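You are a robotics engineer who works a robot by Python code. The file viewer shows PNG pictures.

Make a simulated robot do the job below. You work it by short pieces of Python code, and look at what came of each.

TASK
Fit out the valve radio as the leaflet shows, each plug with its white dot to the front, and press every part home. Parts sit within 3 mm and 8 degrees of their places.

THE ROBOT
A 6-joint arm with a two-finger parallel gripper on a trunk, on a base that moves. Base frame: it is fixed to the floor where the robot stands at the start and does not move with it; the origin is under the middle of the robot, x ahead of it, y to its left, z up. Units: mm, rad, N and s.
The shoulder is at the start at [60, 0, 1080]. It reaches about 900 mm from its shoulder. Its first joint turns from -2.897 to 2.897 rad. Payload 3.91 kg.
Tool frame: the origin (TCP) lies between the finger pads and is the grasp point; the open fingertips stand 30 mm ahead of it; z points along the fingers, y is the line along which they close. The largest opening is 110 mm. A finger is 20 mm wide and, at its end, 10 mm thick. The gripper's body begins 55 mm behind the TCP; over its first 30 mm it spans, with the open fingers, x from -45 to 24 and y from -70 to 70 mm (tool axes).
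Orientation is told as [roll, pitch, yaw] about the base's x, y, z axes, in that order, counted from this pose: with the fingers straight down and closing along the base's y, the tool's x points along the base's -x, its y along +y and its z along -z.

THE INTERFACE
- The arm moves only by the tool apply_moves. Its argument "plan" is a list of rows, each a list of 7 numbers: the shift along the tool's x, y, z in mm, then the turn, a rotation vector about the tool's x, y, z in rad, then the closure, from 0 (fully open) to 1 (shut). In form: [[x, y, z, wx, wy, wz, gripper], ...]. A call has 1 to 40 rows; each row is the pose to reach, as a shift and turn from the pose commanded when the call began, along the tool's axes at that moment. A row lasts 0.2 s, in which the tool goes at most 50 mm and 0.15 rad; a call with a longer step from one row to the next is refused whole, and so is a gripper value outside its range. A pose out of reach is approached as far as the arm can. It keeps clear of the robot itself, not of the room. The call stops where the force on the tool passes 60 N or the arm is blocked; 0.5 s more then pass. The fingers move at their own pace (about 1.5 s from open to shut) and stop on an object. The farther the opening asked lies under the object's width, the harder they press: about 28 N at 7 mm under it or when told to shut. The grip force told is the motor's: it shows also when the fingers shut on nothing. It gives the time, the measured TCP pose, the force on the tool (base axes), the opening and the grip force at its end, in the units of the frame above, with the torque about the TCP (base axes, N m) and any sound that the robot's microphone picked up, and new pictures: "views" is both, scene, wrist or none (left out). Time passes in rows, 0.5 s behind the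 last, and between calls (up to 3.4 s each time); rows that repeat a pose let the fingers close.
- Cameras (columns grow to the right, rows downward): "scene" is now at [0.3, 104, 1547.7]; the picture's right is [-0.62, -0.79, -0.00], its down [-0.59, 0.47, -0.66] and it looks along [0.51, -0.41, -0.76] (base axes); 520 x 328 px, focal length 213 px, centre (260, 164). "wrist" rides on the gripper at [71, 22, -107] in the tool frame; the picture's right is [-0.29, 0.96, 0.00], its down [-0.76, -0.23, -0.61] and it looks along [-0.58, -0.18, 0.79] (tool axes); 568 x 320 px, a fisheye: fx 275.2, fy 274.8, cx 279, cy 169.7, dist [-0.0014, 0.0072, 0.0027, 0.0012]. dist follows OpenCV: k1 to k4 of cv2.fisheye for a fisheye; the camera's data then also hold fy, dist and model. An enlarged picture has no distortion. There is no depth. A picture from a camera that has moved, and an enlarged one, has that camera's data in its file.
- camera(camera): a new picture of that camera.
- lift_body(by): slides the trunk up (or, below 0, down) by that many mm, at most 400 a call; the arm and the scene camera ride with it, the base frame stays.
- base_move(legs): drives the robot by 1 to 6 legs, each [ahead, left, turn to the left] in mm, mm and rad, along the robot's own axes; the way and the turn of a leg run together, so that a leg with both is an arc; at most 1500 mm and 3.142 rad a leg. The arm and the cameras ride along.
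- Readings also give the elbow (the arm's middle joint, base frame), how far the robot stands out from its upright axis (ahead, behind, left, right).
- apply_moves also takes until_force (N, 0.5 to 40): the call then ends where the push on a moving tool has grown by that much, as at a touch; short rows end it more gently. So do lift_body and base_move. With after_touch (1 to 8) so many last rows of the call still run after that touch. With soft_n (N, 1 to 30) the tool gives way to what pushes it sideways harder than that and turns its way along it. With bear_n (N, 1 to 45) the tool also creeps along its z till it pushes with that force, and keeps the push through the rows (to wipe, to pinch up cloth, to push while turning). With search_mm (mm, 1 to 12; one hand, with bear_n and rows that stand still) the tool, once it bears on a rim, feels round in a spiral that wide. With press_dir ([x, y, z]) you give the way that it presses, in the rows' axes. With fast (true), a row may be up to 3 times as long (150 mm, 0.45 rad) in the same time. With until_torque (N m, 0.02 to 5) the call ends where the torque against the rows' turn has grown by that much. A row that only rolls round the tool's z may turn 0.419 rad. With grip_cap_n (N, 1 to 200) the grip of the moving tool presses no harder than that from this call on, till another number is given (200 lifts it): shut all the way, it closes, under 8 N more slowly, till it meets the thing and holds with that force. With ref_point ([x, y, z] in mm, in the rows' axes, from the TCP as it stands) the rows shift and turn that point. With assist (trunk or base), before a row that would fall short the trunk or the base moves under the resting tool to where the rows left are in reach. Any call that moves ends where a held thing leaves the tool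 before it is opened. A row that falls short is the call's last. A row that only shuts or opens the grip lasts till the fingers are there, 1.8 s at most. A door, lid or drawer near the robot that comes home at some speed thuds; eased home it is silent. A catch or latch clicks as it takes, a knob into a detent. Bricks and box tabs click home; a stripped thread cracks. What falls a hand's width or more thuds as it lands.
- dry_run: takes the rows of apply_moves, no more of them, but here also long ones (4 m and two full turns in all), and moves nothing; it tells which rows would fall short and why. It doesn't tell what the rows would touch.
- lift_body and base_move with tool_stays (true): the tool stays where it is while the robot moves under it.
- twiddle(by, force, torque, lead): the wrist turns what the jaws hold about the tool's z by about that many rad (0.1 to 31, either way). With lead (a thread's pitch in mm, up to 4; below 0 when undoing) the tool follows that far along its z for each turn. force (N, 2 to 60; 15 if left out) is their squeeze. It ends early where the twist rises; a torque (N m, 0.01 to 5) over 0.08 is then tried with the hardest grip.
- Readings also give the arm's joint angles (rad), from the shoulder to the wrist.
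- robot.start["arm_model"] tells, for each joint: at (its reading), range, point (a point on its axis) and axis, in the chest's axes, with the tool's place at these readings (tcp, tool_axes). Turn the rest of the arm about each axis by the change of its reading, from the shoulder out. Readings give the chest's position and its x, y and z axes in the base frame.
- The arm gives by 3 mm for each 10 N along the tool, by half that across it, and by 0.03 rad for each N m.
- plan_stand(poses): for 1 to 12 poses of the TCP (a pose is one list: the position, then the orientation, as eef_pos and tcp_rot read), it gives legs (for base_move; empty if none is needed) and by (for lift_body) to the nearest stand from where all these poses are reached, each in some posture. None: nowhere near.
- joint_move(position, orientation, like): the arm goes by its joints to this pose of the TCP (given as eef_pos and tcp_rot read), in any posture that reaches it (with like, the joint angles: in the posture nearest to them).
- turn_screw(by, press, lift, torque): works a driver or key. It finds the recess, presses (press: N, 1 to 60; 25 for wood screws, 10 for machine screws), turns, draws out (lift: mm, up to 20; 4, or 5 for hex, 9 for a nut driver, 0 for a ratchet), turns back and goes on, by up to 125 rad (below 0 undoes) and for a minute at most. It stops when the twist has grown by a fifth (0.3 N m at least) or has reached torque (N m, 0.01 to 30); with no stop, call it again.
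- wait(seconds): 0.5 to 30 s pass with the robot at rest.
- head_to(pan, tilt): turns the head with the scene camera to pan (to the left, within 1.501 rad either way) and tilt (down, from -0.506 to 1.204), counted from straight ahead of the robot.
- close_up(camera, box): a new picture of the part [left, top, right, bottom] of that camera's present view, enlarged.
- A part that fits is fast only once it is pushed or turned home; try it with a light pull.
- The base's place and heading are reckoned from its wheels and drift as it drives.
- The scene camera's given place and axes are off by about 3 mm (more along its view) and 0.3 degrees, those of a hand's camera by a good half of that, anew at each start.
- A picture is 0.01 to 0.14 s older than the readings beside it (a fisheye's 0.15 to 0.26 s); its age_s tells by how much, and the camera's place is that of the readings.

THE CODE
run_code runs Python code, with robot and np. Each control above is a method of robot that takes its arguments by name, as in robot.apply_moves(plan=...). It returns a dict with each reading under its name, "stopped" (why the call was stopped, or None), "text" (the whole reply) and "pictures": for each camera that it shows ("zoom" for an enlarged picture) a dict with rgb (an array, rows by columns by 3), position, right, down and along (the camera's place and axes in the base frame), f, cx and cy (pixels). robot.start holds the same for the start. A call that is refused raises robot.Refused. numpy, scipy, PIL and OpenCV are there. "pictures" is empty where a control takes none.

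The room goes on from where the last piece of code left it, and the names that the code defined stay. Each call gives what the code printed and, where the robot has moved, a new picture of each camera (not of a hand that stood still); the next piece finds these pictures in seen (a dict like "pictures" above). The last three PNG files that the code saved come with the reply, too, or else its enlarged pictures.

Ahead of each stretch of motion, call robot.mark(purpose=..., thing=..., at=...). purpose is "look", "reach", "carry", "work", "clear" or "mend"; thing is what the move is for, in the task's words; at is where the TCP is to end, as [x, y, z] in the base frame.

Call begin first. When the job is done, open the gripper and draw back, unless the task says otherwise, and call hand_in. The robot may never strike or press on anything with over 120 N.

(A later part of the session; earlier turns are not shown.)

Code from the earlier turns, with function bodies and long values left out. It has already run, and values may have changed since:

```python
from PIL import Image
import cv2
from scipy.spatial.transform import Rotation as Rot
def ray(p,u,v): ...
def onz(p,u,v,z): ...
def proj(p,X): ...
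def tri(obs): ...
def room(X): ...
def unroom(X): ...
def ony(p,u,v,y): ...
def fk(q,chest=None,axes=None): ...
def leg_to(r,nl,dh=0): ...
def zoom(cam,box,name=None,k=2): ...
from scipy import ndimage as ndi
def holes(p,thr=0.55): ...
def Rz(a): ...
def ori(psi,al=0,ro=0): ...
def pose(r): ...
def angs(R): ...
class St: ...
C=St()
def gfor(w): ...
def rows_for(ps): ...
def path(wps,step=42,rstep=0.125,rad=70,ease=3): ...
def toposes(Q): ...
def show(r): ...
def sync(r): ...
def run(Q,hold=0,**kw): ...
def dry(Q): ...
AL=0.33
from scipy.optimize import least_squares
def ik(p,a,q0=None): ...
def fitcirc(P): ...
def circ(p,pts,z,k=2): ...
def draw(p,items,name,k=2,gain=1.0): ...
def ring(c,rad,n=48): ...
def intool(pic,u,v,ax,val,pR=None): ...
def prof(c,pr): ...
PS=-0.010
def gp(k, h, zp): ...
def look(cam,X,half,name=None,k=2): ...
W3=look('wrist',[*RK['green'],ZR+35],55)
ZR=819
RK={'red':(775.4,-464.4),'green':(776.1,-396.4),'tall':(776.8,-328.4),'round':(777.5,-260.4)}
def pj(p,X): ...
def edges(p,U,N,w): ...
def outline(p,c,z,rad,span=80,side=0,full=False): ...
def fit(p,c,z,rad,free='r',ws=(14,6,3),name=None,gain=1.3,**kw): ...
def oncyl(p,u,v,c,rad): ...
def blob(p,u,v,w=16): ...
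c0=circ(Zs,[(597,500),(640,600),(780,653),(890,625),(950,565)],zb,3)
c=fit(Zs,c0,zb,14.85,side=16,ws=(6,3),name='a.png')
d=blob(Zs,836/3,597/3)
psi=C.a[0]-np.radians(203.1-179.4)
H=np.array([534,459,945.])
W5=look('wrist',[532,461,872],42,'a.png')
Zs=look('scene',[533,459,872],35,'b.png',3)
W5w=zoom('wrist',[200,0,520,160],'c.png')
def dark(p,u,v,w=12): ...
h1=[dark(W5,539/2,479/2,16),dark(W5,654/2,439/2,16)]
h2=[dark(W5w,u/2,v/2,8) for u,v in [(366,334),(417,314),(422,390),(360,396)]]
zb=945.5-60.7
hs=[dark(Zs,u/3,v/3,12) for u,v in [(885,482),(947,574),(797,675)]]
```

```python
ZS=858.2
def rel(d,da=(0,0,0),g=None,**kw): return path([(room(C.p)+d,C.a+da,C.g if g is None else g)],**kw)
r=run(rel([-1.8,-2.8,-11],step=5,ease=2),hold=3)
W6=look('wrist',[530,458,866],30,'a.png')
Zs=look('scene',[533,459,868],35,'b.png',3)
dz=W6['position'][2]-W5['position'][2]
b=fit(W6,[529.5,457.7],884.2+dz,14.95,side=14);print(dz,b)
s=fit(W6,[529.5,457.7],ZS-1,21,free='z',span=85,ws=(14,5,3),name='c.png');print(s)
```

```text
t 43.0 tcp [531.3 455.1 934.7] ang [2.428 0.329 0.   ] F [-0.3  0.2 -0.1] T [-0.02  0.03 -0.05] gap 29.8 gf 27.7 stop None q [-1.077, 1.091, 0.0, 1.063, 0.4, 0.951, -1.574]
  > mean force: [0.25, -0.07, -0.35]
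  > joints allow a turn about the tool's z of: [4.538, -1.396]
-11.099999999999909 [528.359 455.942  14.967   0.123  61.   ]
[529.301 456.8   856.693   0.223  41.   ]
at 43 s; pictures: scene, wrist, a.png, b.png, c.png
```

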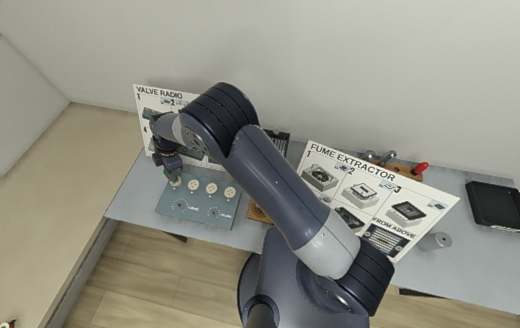

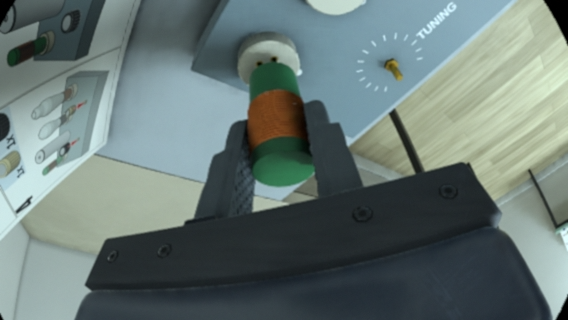

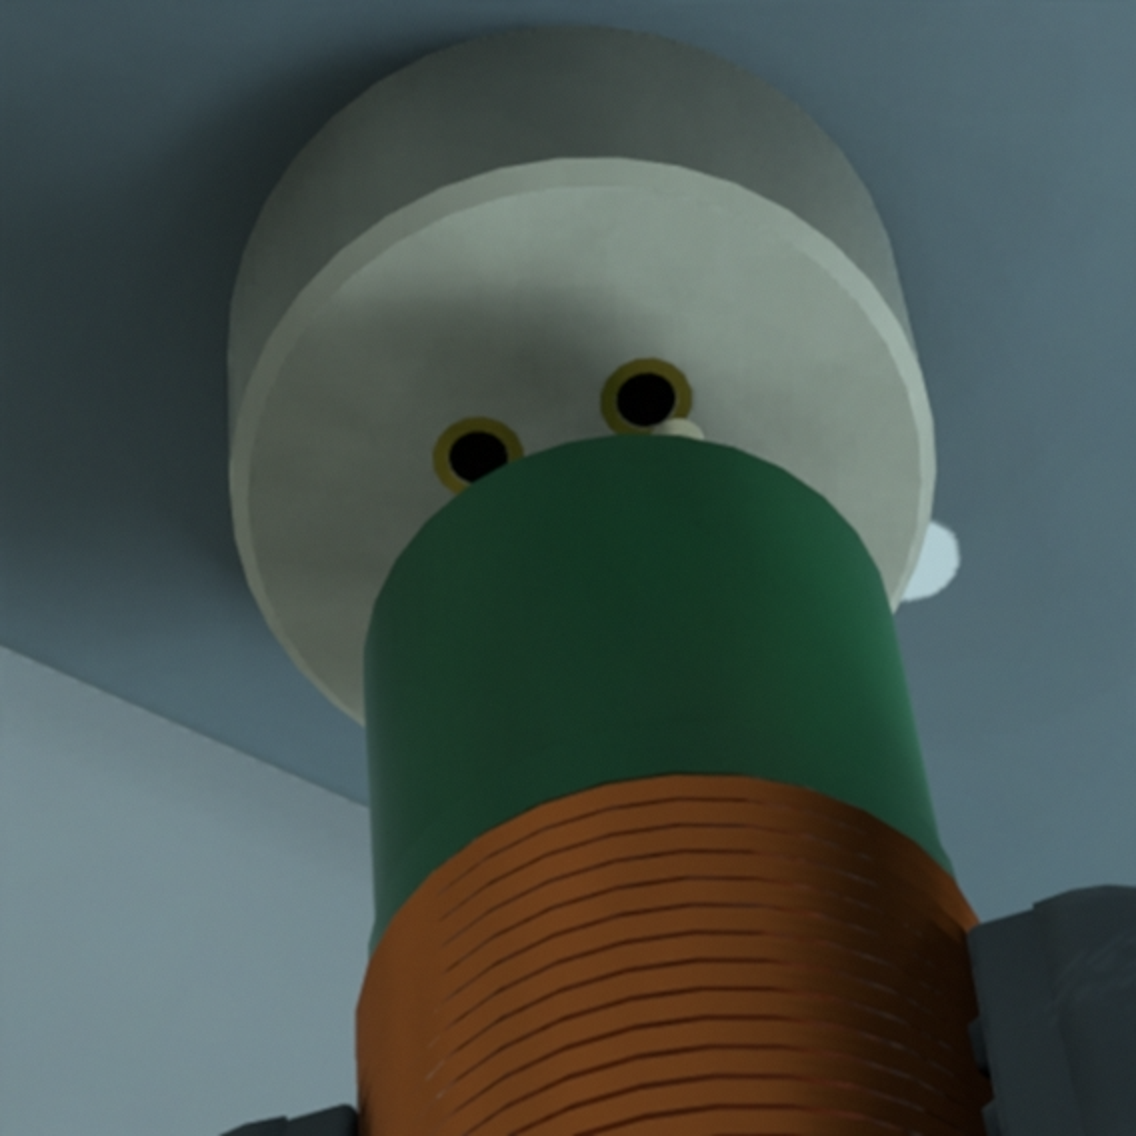

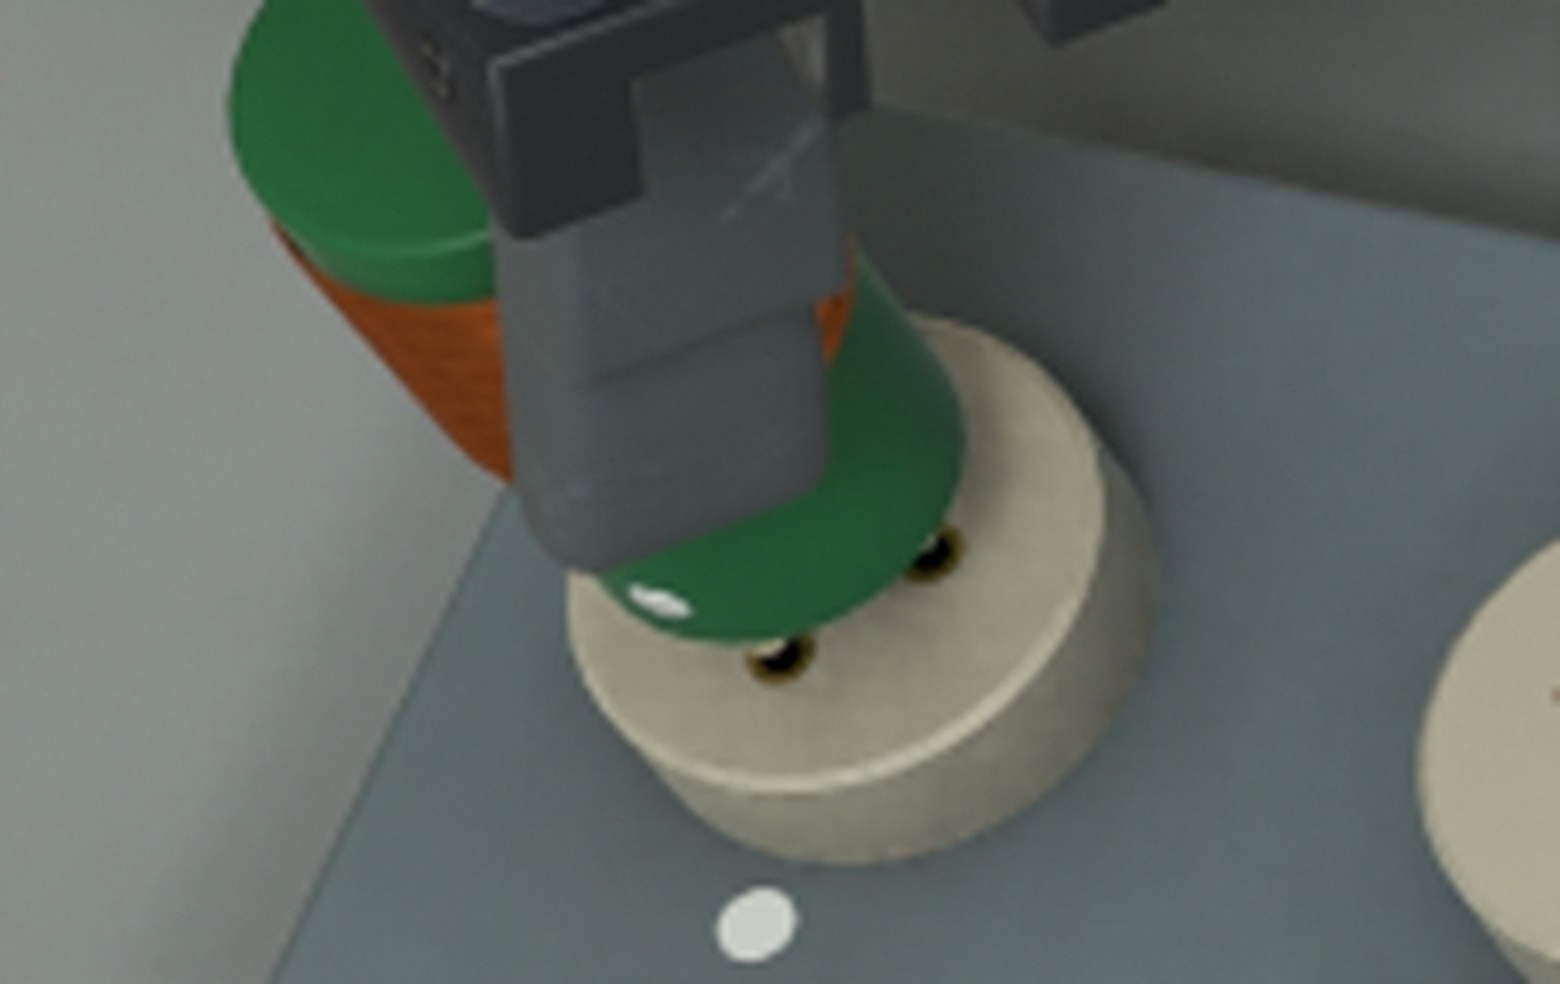

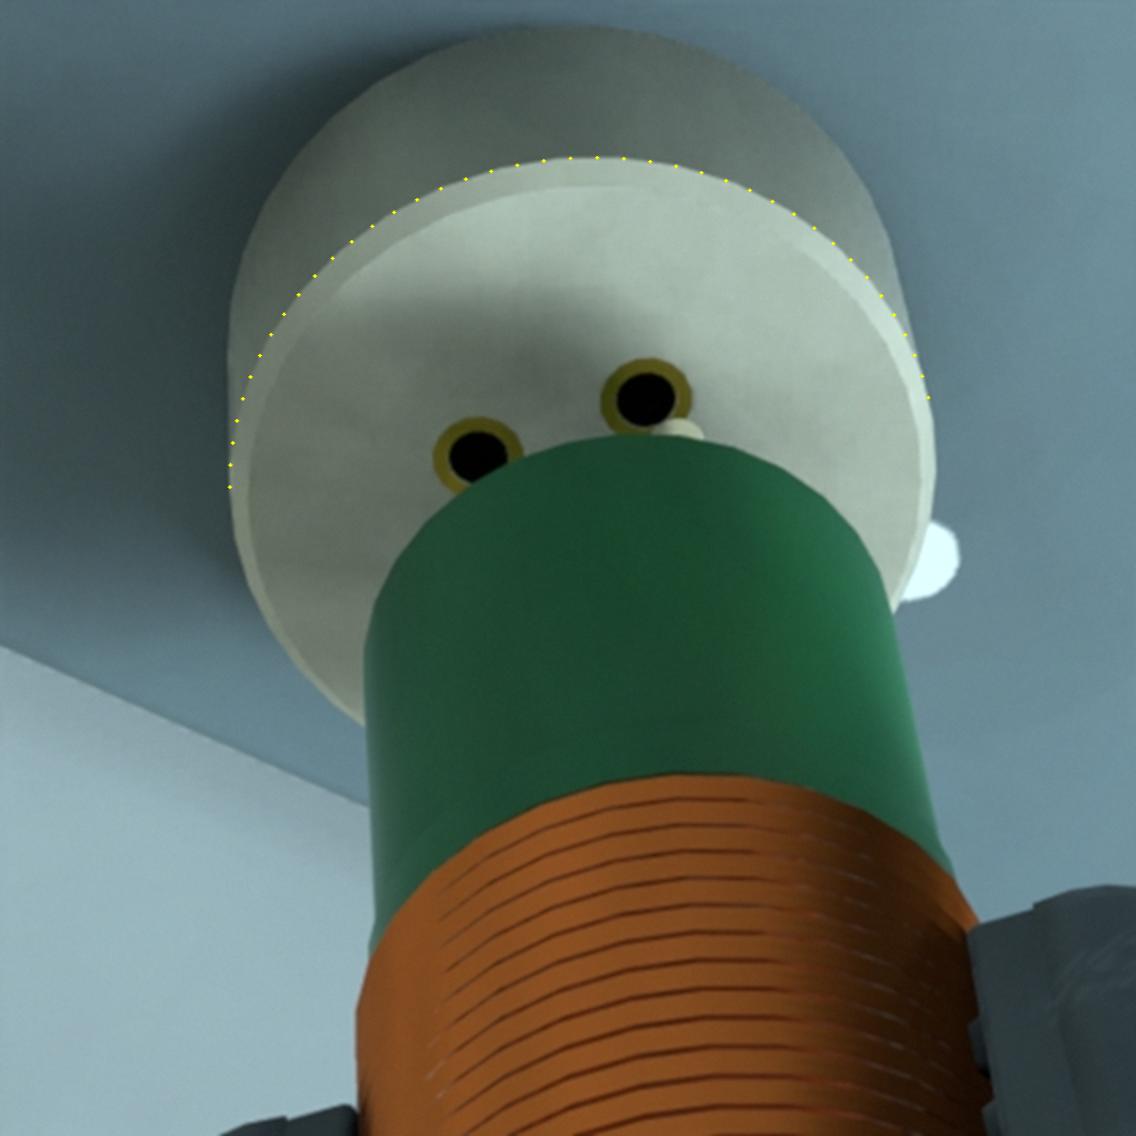

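```python
robot.mark(purpose='work',thing='green coil',at=unroom([532,456,919]).tolist())
P=room(C.p)+[0.9,0.85,0]
Q=path([(P+[0,0,-1],C.a,1),(P+[0,0,-17],C.a,1)],step=1.5,rad=0.3,ease=2)
r=run(Q,until_force=6)
W7=look('wrist',[530,458,866],30,'a.png')
```

```text
t 45.7 tcp [531.5 455.5 925.6] ang [ 2.428  0.329 -0.001] F [ 0.2  0.3 -0.5] T [ 0.05 -0.05 -0.04] gap 29.8 gf 27.6 stop stopped in row 11: the force on the tool changed by as much as was asked; the commanded pose now lies on the row's line, as far along as the tool got q [-1.077, 1.11, 0.0, 1.058, 0.403, 0.935, -1.581]
  > joints allow a turn about the tool's z of: [4.538, -1.396]
  > stopped in row 11: the force on the tool changed by as much as was asked; the commanded pose now lies on the row's line, as far along as the tool got
at 46 s; pictures: scene, wrist, a.png
```

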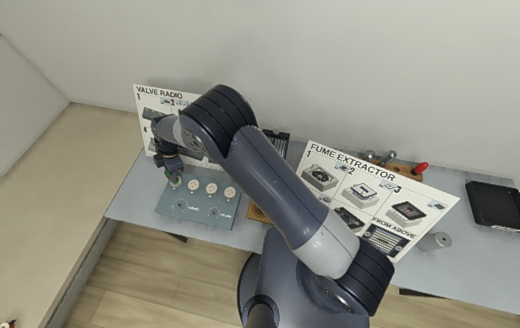

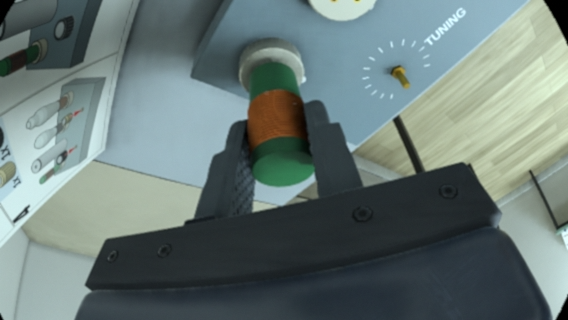

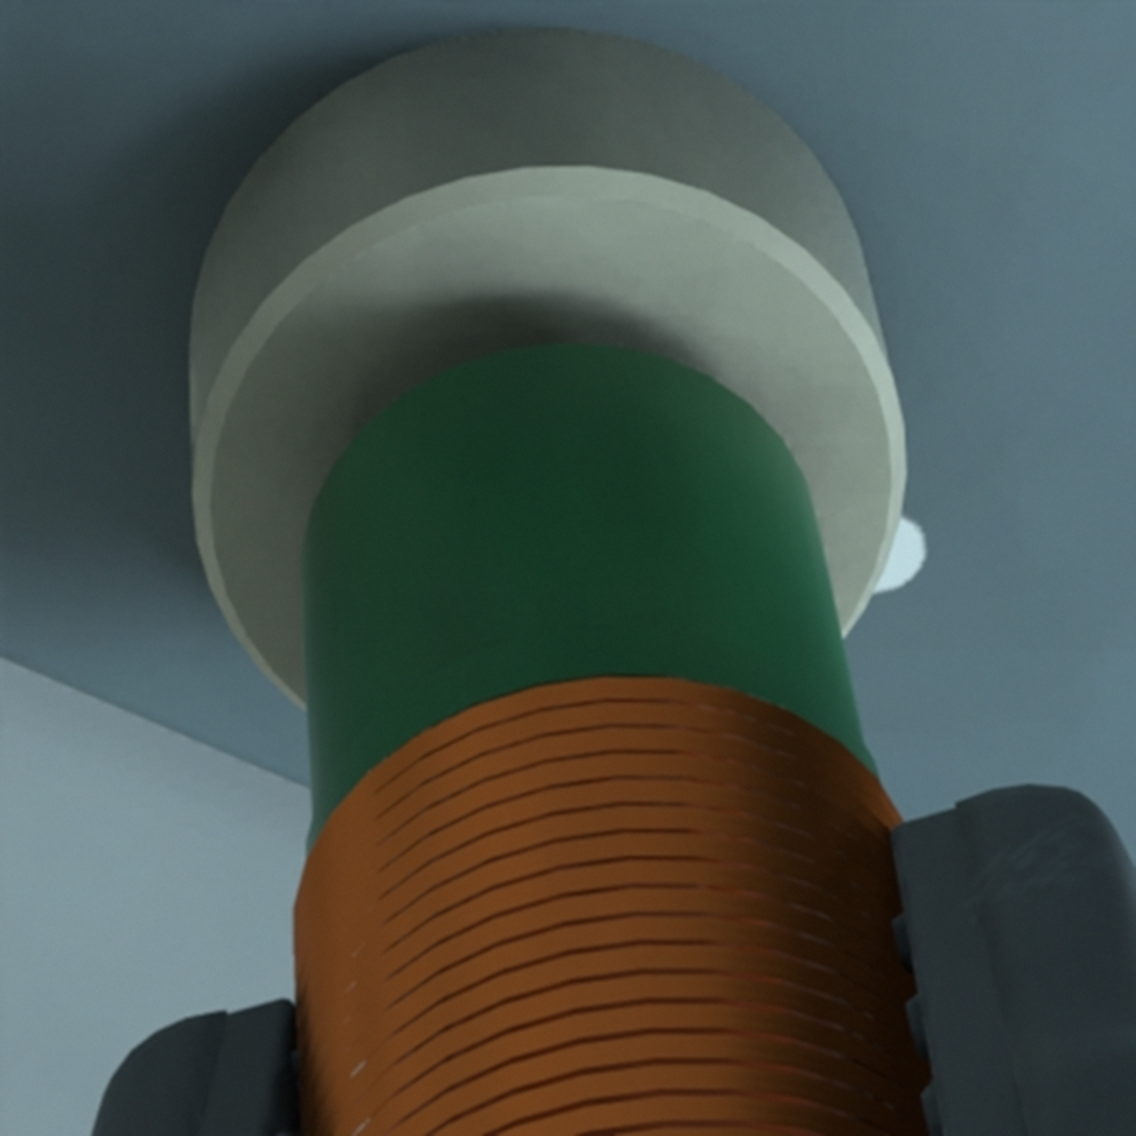

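```python
def seat(c,zb,name=None,half=30):
    w=look('wrist',[c[0],c[1],(ZS+zb)/2+2],half+max(0,zb-ZS-15)*.5)
    s=fit(w,c,ZS-1.3,21,free='z',span=85,ws=(30,14,5,3))
    b=fit(w,c,zb,14.95,free='z',side=14,ws=(30,14,5,3),name=name)
    print('socket',s,'plug',b,'\n offset',(b-s)[:2],'gap',round(b[2]-s[2]-1.4,2));return w,s,b
w,s,b=seat([529.5,457],864)
r=run(rel([0,0,-16],step=1.5,ease=1),until_force=25)
w,s,b=seat([529.5,457],r['eef_pos'][2]-61.5,'a.png')
```

```text
socket [530.511 458.01  856.91    0.227  41.   ] plug [530.341 458.167 863.133   0.227  61.   ] 
 offset [-0.17   0.157] gap 4.82
t 48.1 tcp [530.5 456.7 918.6] ang [2.429 0.331 0.001] F [-1.7 -3.5 21.7] T [-0.1   0.07  0.  ] gap 29.8 gf 27.5 stop None q [-1.075, 1.127, 0.0, 1.045, 0.407, 0.932, -1.585]
  > joints allow a turn about the tool's z of: [4.538, -1.396]
  > heard: snap
socket [528.757 457.436 857.646   0.221  41.   ] plug [528.418 457.835 857.784   0.279  61.   ] 
 offset [-0.339  0.399] gap -1.26
at 48 s; pictures: scene, wrist, a.png
```

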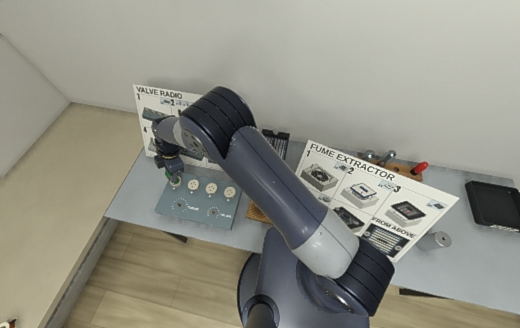

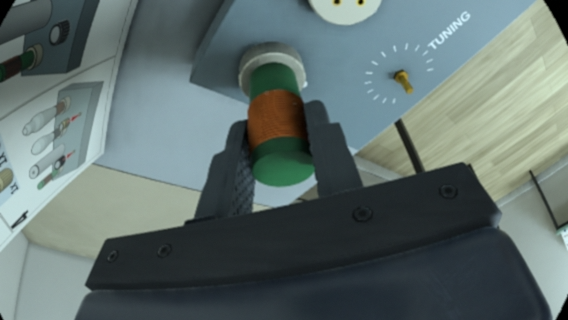

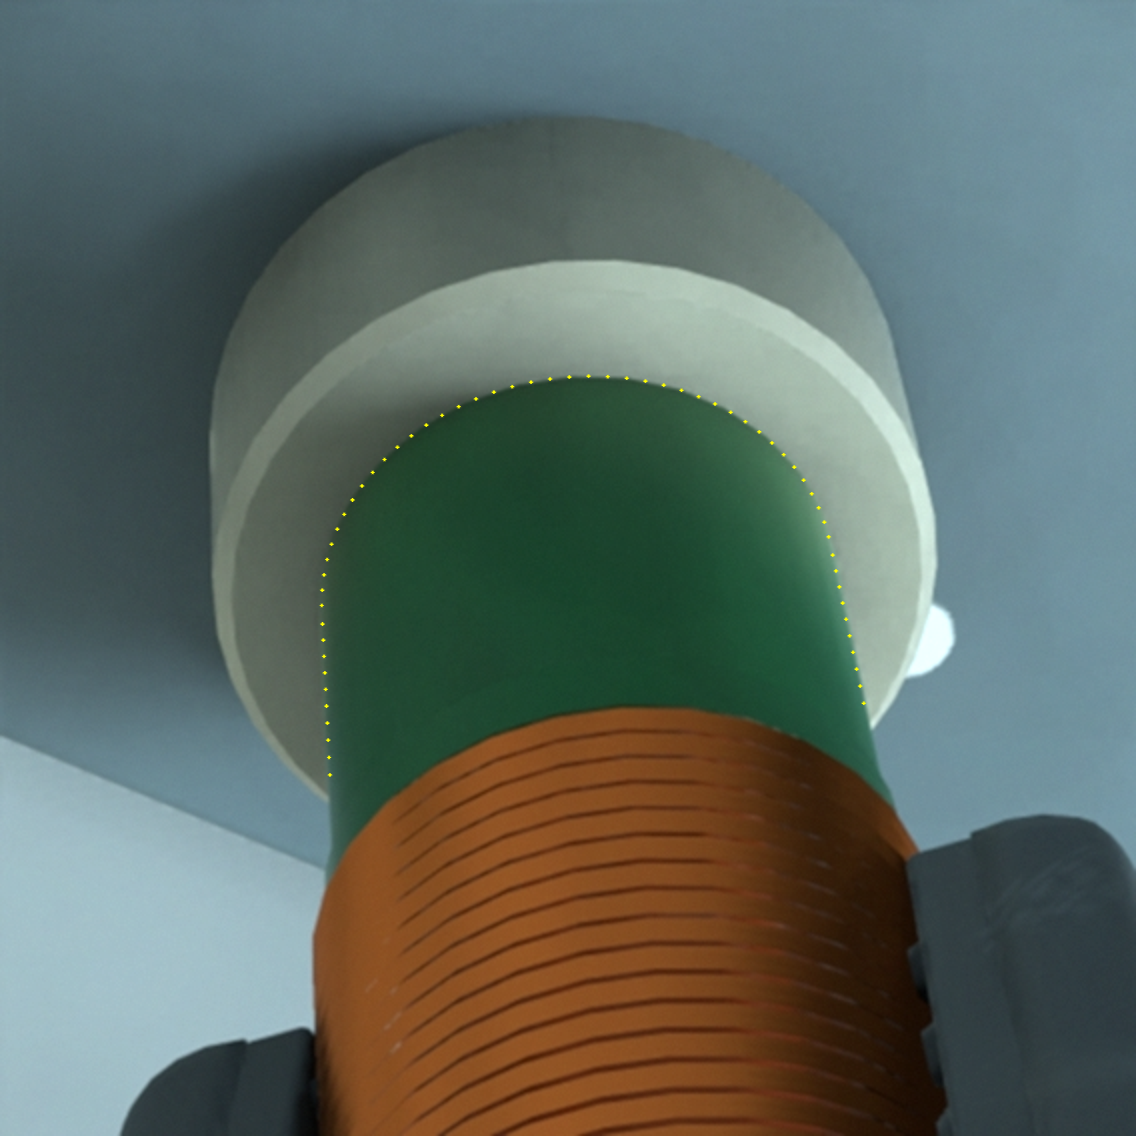

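```python
r=run(rel([0,0,10.3],step=4,ease=2),hold=3)
w,s,b=seat([529.5,457],858)
```

```text
t 49.6 tcp [530.4 456.6 918.6] ang [2.428 0.331 0.001] F [ 2.3  0.8 -0.5] T [ 0.1  -0.07 -0.03] gap 29.8 gf 27.3 stop None q [-1.077, 1.121, 0.0, 1.056, 0.408, 0.927, -1.587]
  > mean force: [1.25, -0.48, -0.87]
  > joints allow a turn about the tool's z of: [4.538, -1.396]
socket [528.735 457.402 857.687   0.21   41.   ] plug [528.434 457.738 857.936   0.261  61.   ] 
 offset [-0.302  0.337] gap -1.15
at 50 s; pictures: scene, wrist, 128_zoom.png
```

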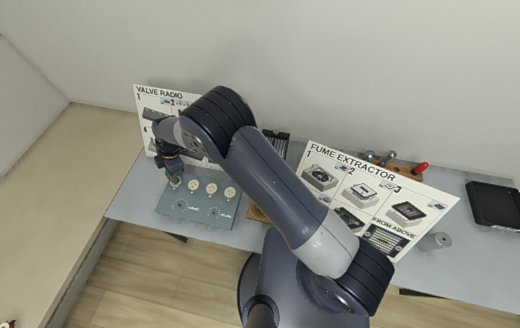

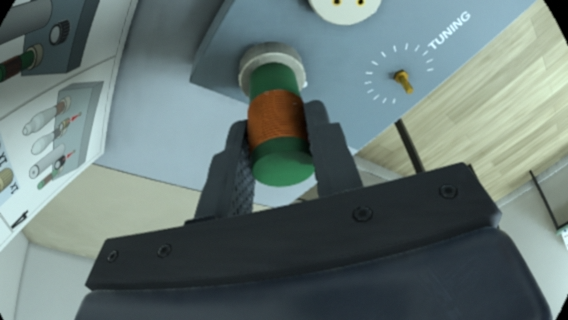

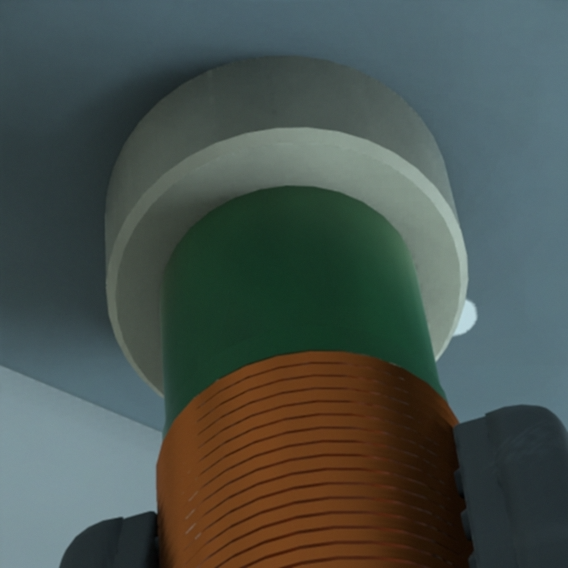

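```python
r=run(rel([0,0,1.7],step=2,ease=1),hold=3)
w,s,b=seat([529.5,457],858)
SK=[np.array([529.4,457.5])+i*72*np.array([-0.0092,-1]) for i in range(4)]
def to_rack(G,psi,w,w0,thing,up=60):
    robot.mark(purpose='clear',thing=thing[0],at=(C.p+[0,0,up]).tolist())
    r=run(rel([0,0,0],g=gfor(w0)));sync(r)
    robot.mark(purpose='reach',thing=thing[1],at=unroom(G).tolist())
    P=room(C.p);a=C.a[0]
    Q=path([(P+[0,0,up+50],C.a,gfor(w0)),([630,110,1160],(psi+(a-psi)*.52,AL),gfor(w)),([715,max(G[1]+110,-300),1160],(psi+(a-psi)*.12,AL),gfor(w)),
            ([G[0],G[1],1085],(psi,AL),gfor(w)),(G+[0,0,65],(psi,AL),gfor(w))],step=45,rstep=.138,rad=[50,120,80,50])
    t=robot.dry_run(plan=rows_for(toposes(Q)))['text'];print(len(Q),t);assert 'every row' in t
    return run(Q,hold=2)
if b[2]-s[2]-1.4<-0.6 and r['mean force'][2]<-2:
    G=gp('red',43,19)
    r=to_rack(G,PS,46,46,('green coil','red valve'))
    W8=look('wrist',[*RK['red'],ZR+20],45)
    print(fit(W8,RK['red'],ZR,14.95,free='z',side=14,ws=(25,12,5,3),name='a.png'))
    Zs=look('scene',[533,459,885],50,'b.png',2)
```

```text
t 50.5 tcp [530.3 456.6 918.6] ang [ 2.428  0.33  -0.003] F [ 2.   1.  -7.1] T [ 0.06 -0.09 -0.03] gap 29.8 gf 28.4 stop None q [-1.077, 1.119, 0.0, 1.059, 0.407, 0.925, -1.585]
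  > mean force: [2.24, -0.21, -6.06]
  > joints allow a turn about the tool's z of: [4.538, -1.396]
socket [529.04  458.851 857.425   0.208  41.   ] plug [528.679 459.258 857.547   0.25   61.   ] 
 offset [-0.361  0.406] gap -1.28
t 52.0 tcp [531.2 456.8 919.7] ang [ 2.428  0.328 -0.001] F [-0.5  0.8 -0.4] T [ 0.04  0.03 -0.03] gap 46.2 gf 0.1 stop None q [-1.079, 1.121, 0.0, 1.056, 0.405, 0.927, -1.583]
  > mean force: [0.75, -0.41, -0.38]
  > joints allow a turn about the tool's z of: [4.538, -1.396]
29 every row is in reach
t 59.0 tcp [ 774.4 -465.8  945.9] ang [-0.006  0.331  0.003] F [0.6 0.  0.4] T [-0.01 -0.01  0.05] gap 46.2 gf 0.2 stop None q [0.757, 0.998, 0.0, 1.218, 0.351, 0.709, -0.99]
  > mean force: [-0.16, -0.36, 0.08]
  > joints allow a turn about the tool's z of: [4.014, -1.92]
[ 775.268 -462.475  817.001    0.214   61.   ]
at 59 s; pictures: scene, wrist, a.png, b.png
```

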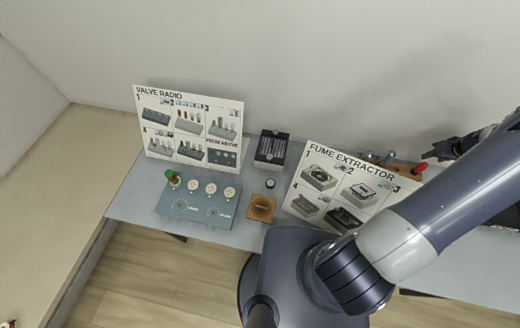

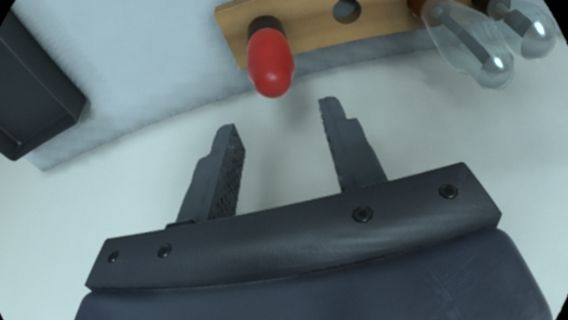

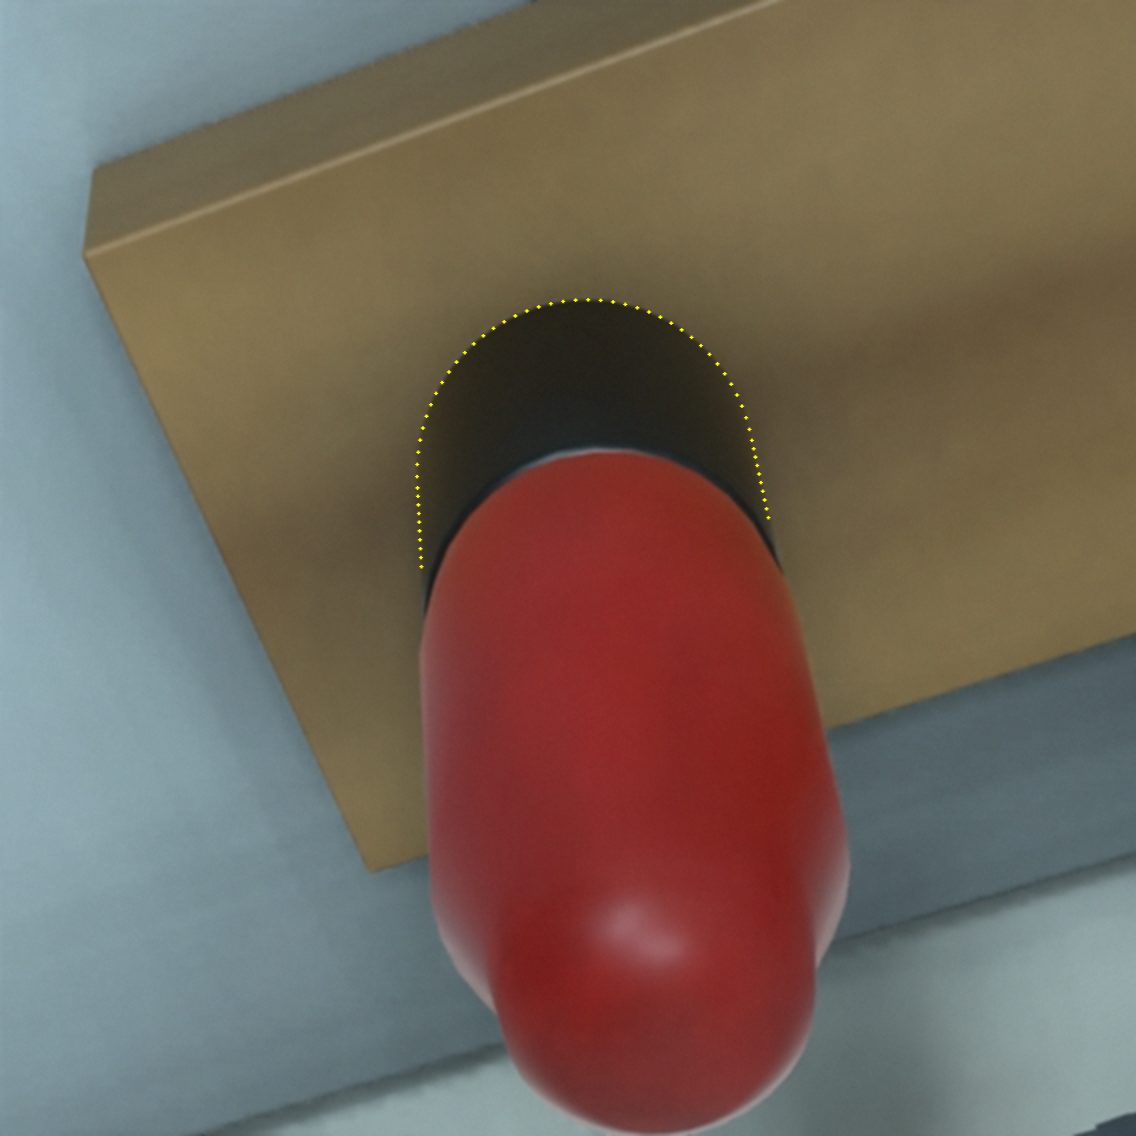

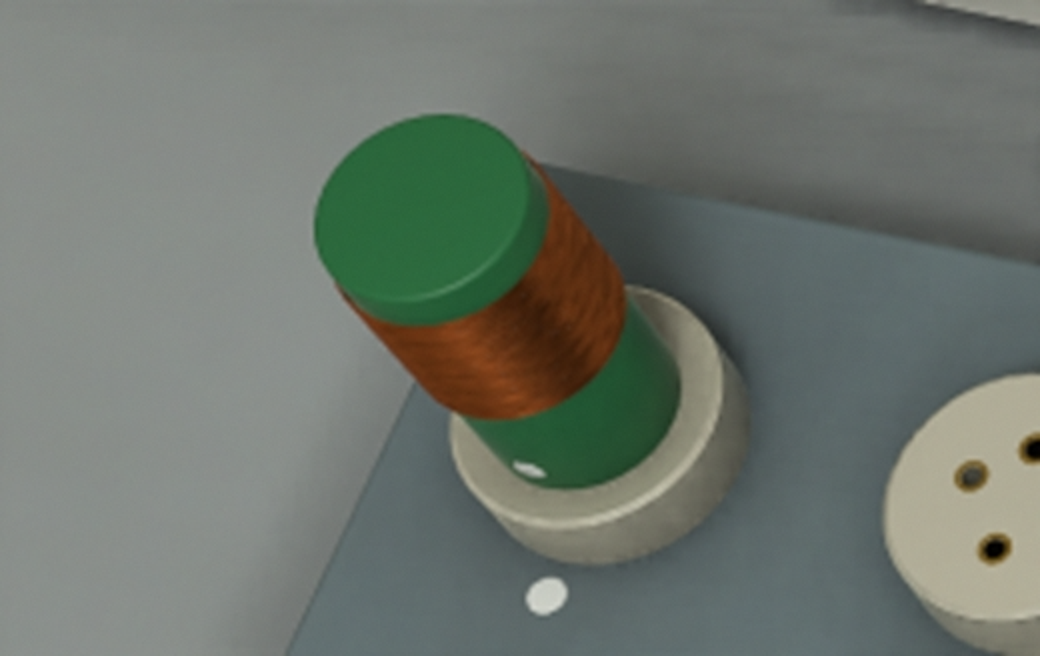

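```python
rt=np.array([-0.2914,0.9566,0]);al_=np.array([-0.5808,-0.1769,0.7946]);al_/=np.linalg.norm(al_);RCT=np.c_[rt,np.cross(al_,rt),al_]
CT=np.array([71.3,20.3,-107.4])
def camtool(w):
    R=Rot.from_matrix(np.c_[w['right'],w['down'],w['along']]@RCT.T).as_matrix();return w['position']-R@CT,R
def sync_cam(w):
    C.p,C.R=camtool(w);a=angs(C.R);a[0]+=2*np.pi*round((C.a[0]-a[0])/(2*np.pi));C.a=a
for w,b in [(W3,(776.5,-395.35,818.4)),(W5,(531.26,460.43,884.2)),(W6,(528.359,455.942,873.1))]:
    p,R=camtool(w);print(R.T@(unroom(b)-p),angs(R))
def grasp(k,w,h,zp,psi=PS,**kw):
    b=fit(w,RK[k],ZR,14.95,free='z',side=14,ws=(25,12,5,3));sync_cam(w)
    G=np.array([b[0]-zp*np.sin(AL)*np.cos(psi),b[1]-zp*np.sin(AL)*np.sin(psi),b[2]+h+zp*np.cos(AL)]);print(b,room(C.p),G)
    Q=path([(G+[0,0,min(42,room(C.p)[2]-G[2]-8)],(psi,AL),C.g),(G,(psi,AL),C.g)],step=16,rad=6)
    Qc=Q[-1:].copy();Qc[0,6]=1
    return run(np.vstack([Q,Q[-1:],Qc]),**kw)
r=grasp('red',W8,44,18)
W9=look('wrist',[*RK['red'],ZR+35],50)
b=fit(W9,RK['red'],ZR,14.95,free='z',side=14,ws=(25,12,5,3),name='a.png');print(b)
p,R=camtool(W9);print(R.T@(unroom(b[:3])-p),angs(R))
```

```text
[17.3    0.062 59.984] [-0.016  0.33   0.   ]
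[17.498 -0.115 59.097] [2.437 0.332 0.003]
[17.513 -0.083 58.93 ] [2.429 0.33  0.001]
[ 775.268 -462.475  817.001    0.214   61.   ] [ 774.698 -462.752  945.928] [ 769.435 -462.417  878.03 ]
t 61.5 tcp [ 766.7 -462.8  878.6] ang [-0.012  0.333 -0.002] F [-0.9  0.   1.8] T [ 0.07 -0.   -0.01] gap 29.5 gf 27.8 stop None q [0.761, 1.121, 0.0, 1.229, 0.408, 0.583, -1.063]
  > mean force: [-0.07, 0.25, 0.78]
  > joints allow a turn about the tool's z of: [4.014, -1.92]
[ 775.177 -462.     816.388    0.243   61.   ]
[12.833 -0.326 60.614] [-0.011  0.331 -0.002]
at 62 s; pictures: scene, wrist, a.png
```

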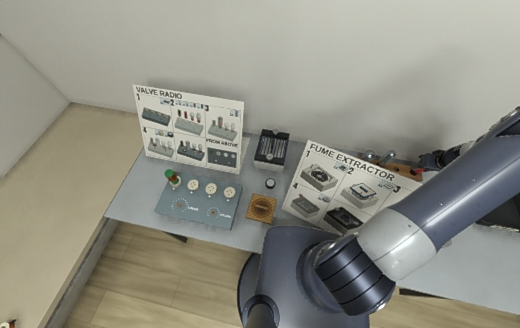

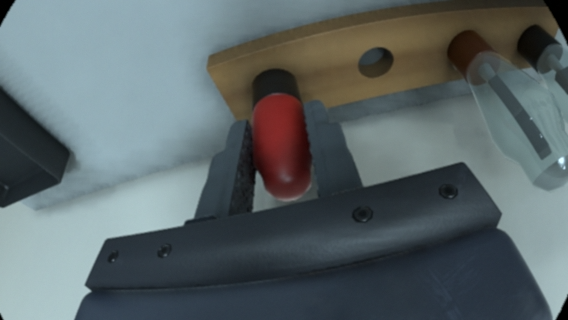

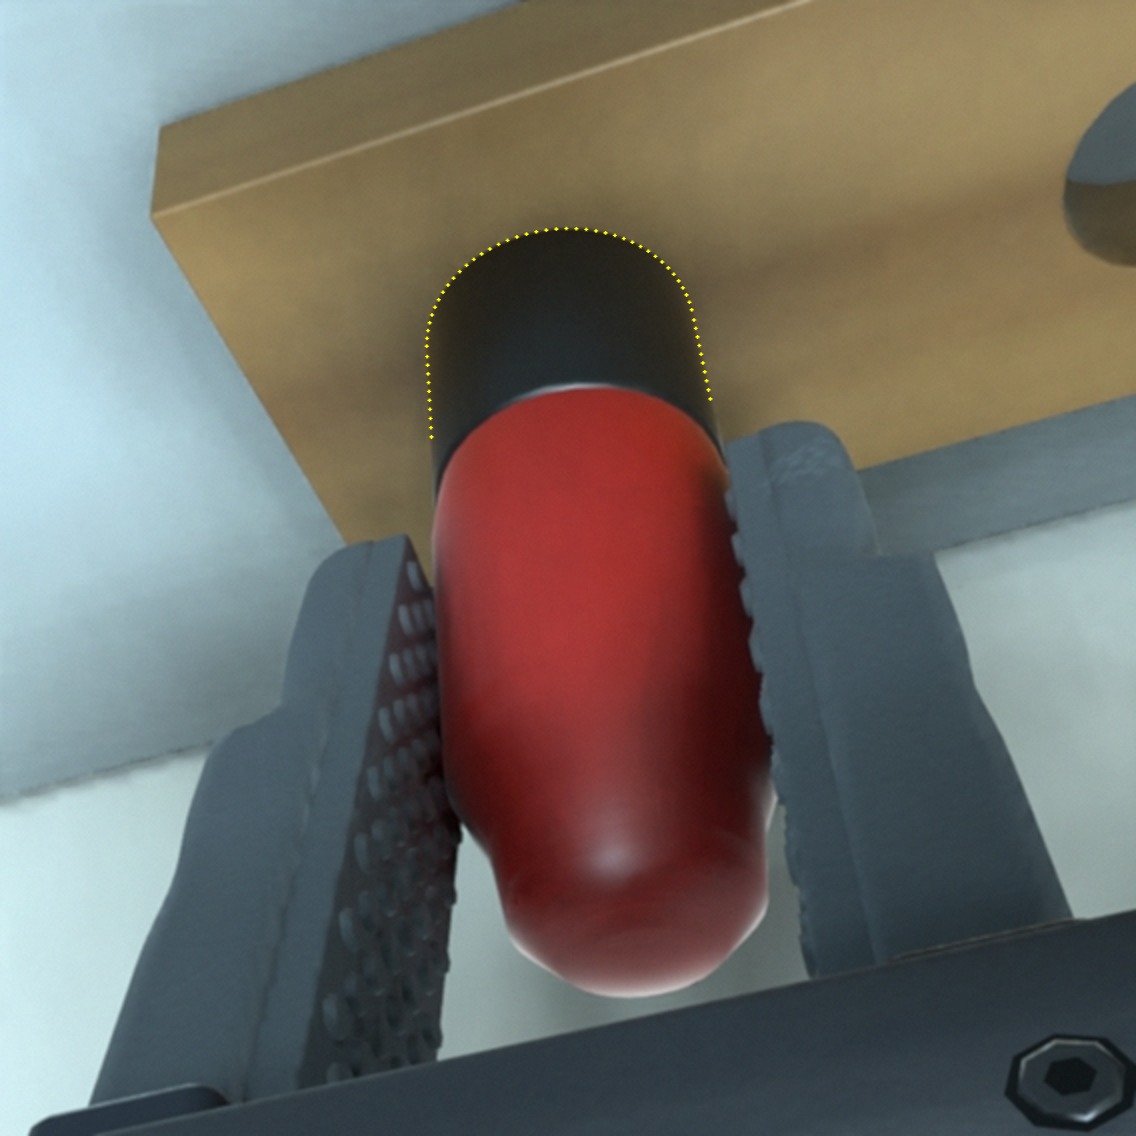

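```python
def carry(thing,i,psi,top=1182):
    robot.mark(purpose='carry',thing=thing,at=unroom([*SK[i],ZS+room(C.p)[2]-ZR]).tolist())
    P=room(C.p)
    Q0=np.array([np.r_[P+[0,0,z],C.a,C.g] for z in (3,9,19)])
    keep=C.p.copy();C.p=C.p+[0,0,19]
    Q=path([([P[0]-4,P[1],top-30],C.a,1),([715,P[1]+100,top],(C.a[0]+0.6,AL),1),([650,70,top-4],(psi,AL),1)],step=45,rstep=0.138,rad=80)
    C.p=keep;Q=np.vstack([Q0,Q])
    t=robot.dry_run(plan=rows_for(toposes(Q)))['text'];print(len(Q),t);assert 'every row' in t
    return run(Q,hold=2)
BT=np.array([12.83,-0.33,60.6])
r=carry('red valve',1,2.4)
p,R=pose(r);B=room(p+R@BT)
Zs=look('scene',B+[2,0,12],36,'b.png',3)
W10=look('wrist',B+[0,0,10],30)
b=fit(W10,B,B[2],14.95,free='z',side=14,ws=(25,12,5,3),name='a.png');p,R=camtool(W10);print(b,R.T@(unroom(b[:3])-p),angs(R))
```

```text
28 every row is in reach
t 68.2 tcp [ 650.5   69.1 1178.9] ang [2.394 0.327 0.004] F [ 0.1  0.3 -0.7] T [ 0.    0.   -0.01] gap 29.5 gf 28.2 stop None q [-0.295, 0.339, 0.0, 1.524, 0.283, 1.456, -2.15]
  > mean force: [0.03, 0.04, -0.51]
  > joints allow a turn about the tool's z of: [5.061, -0.698]
[ 645.011   74.744 1118.199    0.305   61.   ] [13.018 -0.201 60.009] [2.394 0.329 0.003]
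at 68 s; pictures: scene, wrist, b.png, a.png
```

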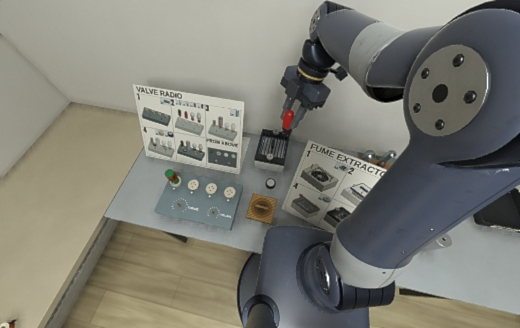

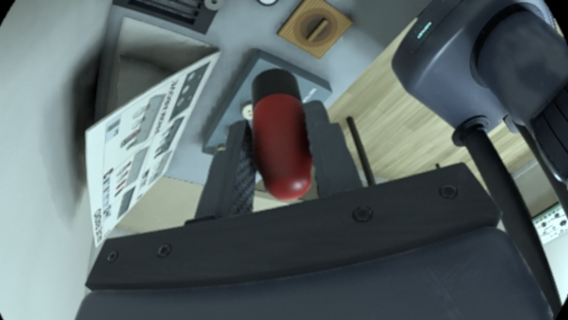

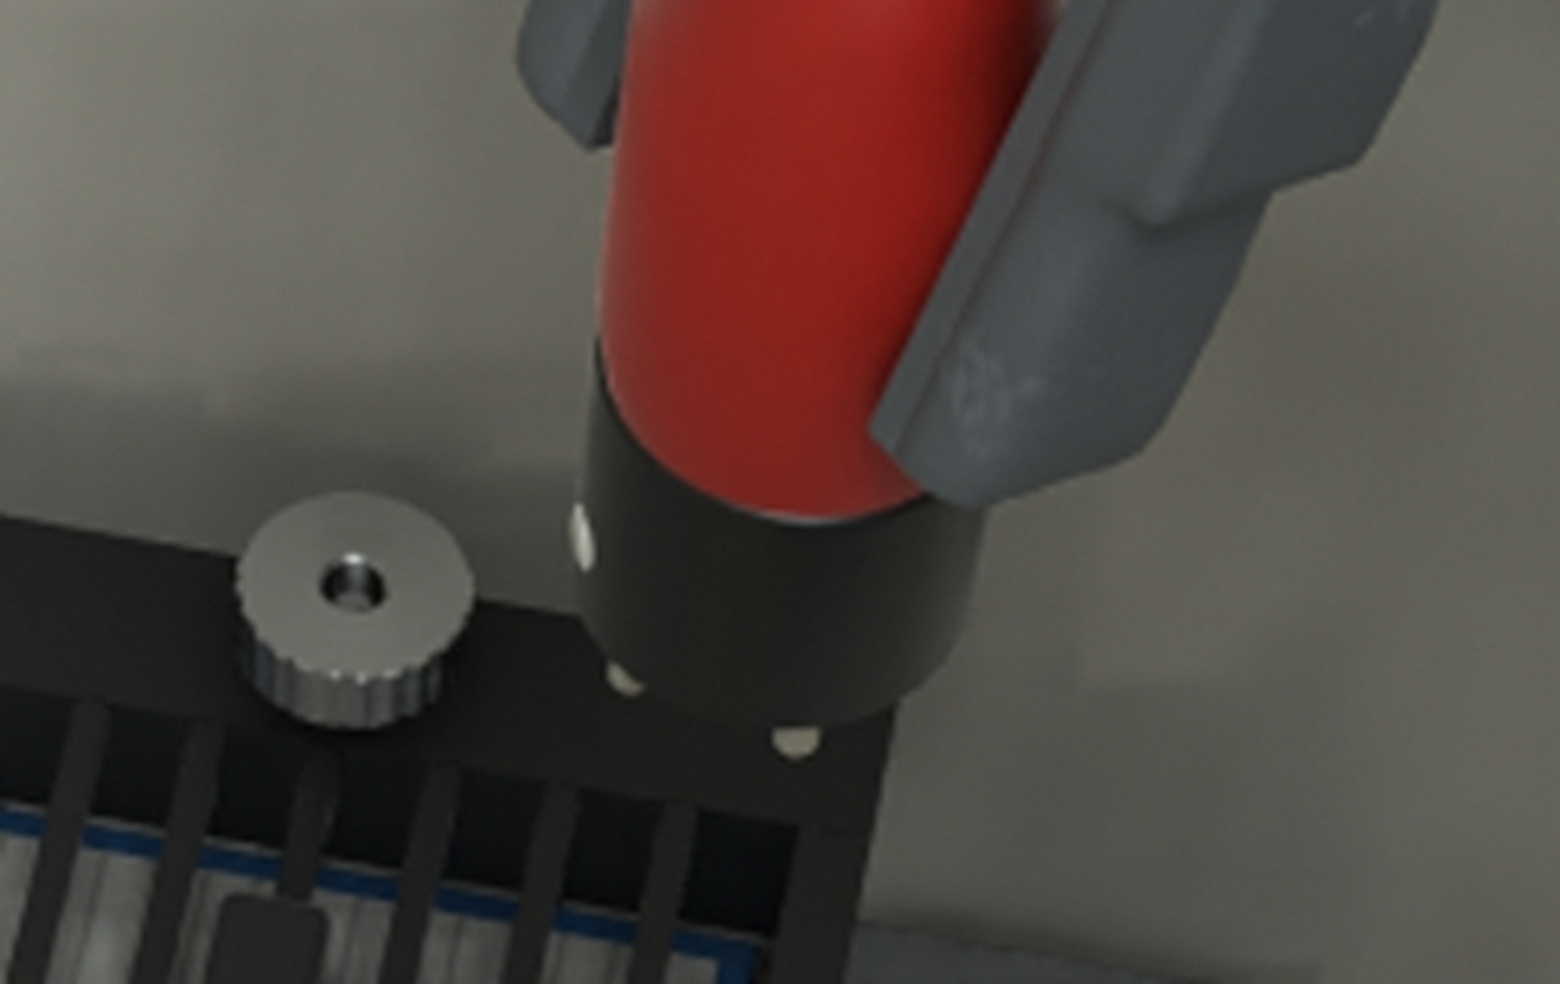

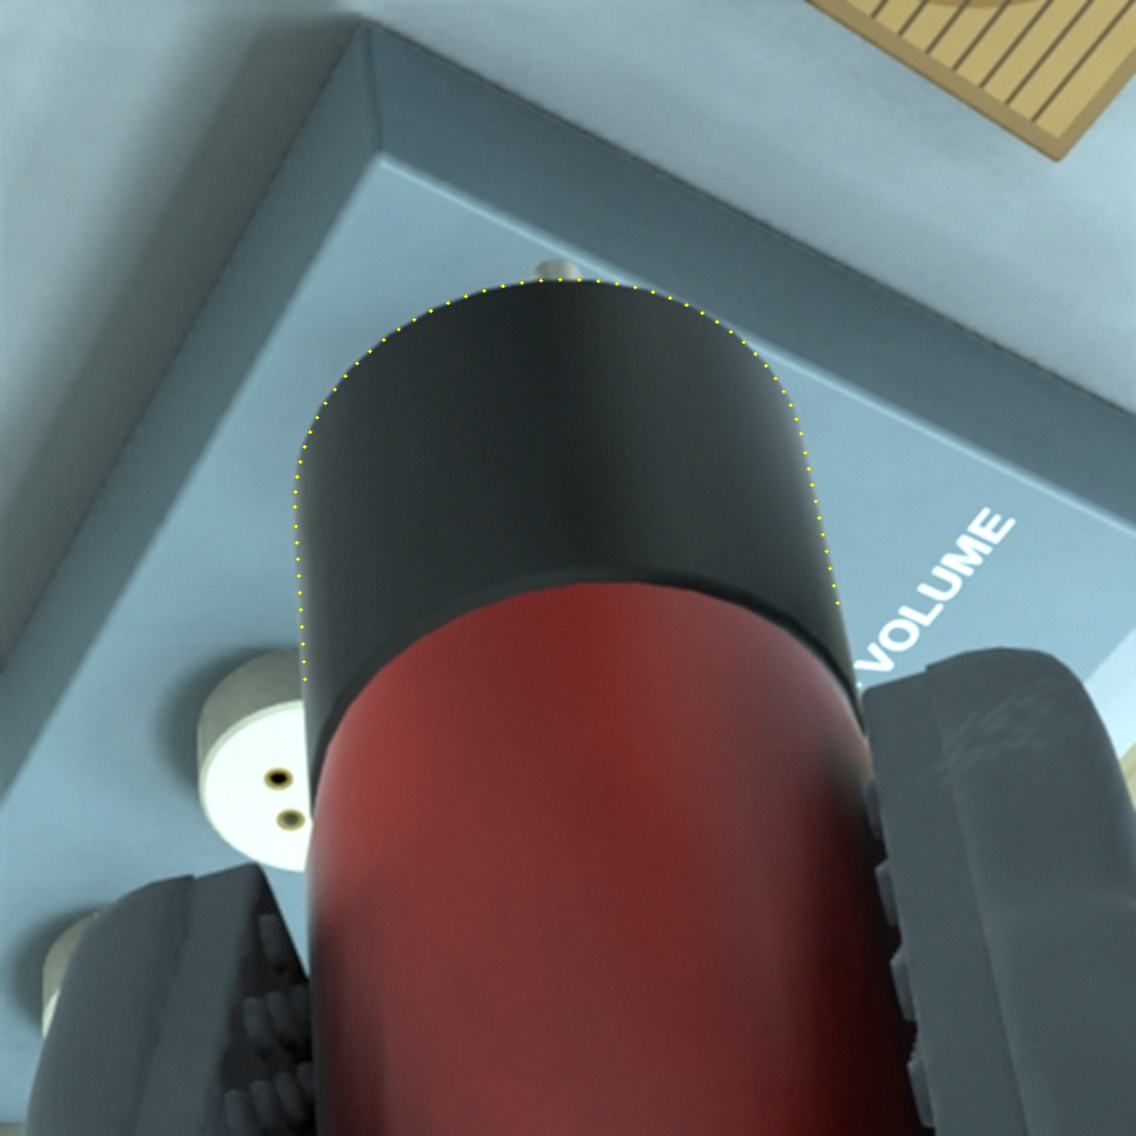

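```python
print('grid pin (wrist)',oncyl(W10,557/2,280/2,b,7.5),oncyl(W10,556.5/2,276/2,b,7.5),b[2])
c=circ(Zs,[(574,580),(590,632),(640,683),(775,728),(820,727),(900,700),(950,655),(968,610)],b[2],3);print(c)
c=fit(Zs,c,b[2],14.95,side=12,ws=(4,2),name='a.png',gain=2.0);print(c)
print('dot',oncyl(Zs,582/3,537/3,c,15.3),'anode',oncyl(Zs,630/3,675/3,c,9.8),'fil',oncyl(Zs,796/3,738/3,c,8.07))
for dd in (105,110,115):
    print(dd,pj(Zs,[c[0]+15.3*np.cos(np.radians(dd)),c[1]+15.3*np.sin(np.radians(dd)),b[2]+7.7])*3)
print(ik([537,390,920],(2.394+np.radians(68),AL))[:2])
```

```text
grid pin (wrist) (np.float64(290.9861160185418), np.float64(1107.211803613788)) (np.float64(290.9445094262615), np.float64(1106.8221986557323)) 1118.1986788081276
[648.913  73.786  14.91    0.087]
[648.674  73.733  14.744   0.209  59.   ]
dot (np.float64(112.8974564015242), np.float64(1125.9359867445091)) anode (np.float64(110.64881372347449), np.float64(1107.7741163238882)) fil (np.float64(209.24665243219977), np.float64(1108.1033407116352))
105 [[576.132 515.512]]
110 [[578.851 529.719]]
115 [[583.133 543.779]]
(array([-1.058,  1.151,  0.   ,  0.987,  0.199,  1.278, -2.6  ]), np.float64(9.556566962390186e-24))
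at 68 s; pictures: a.png
```

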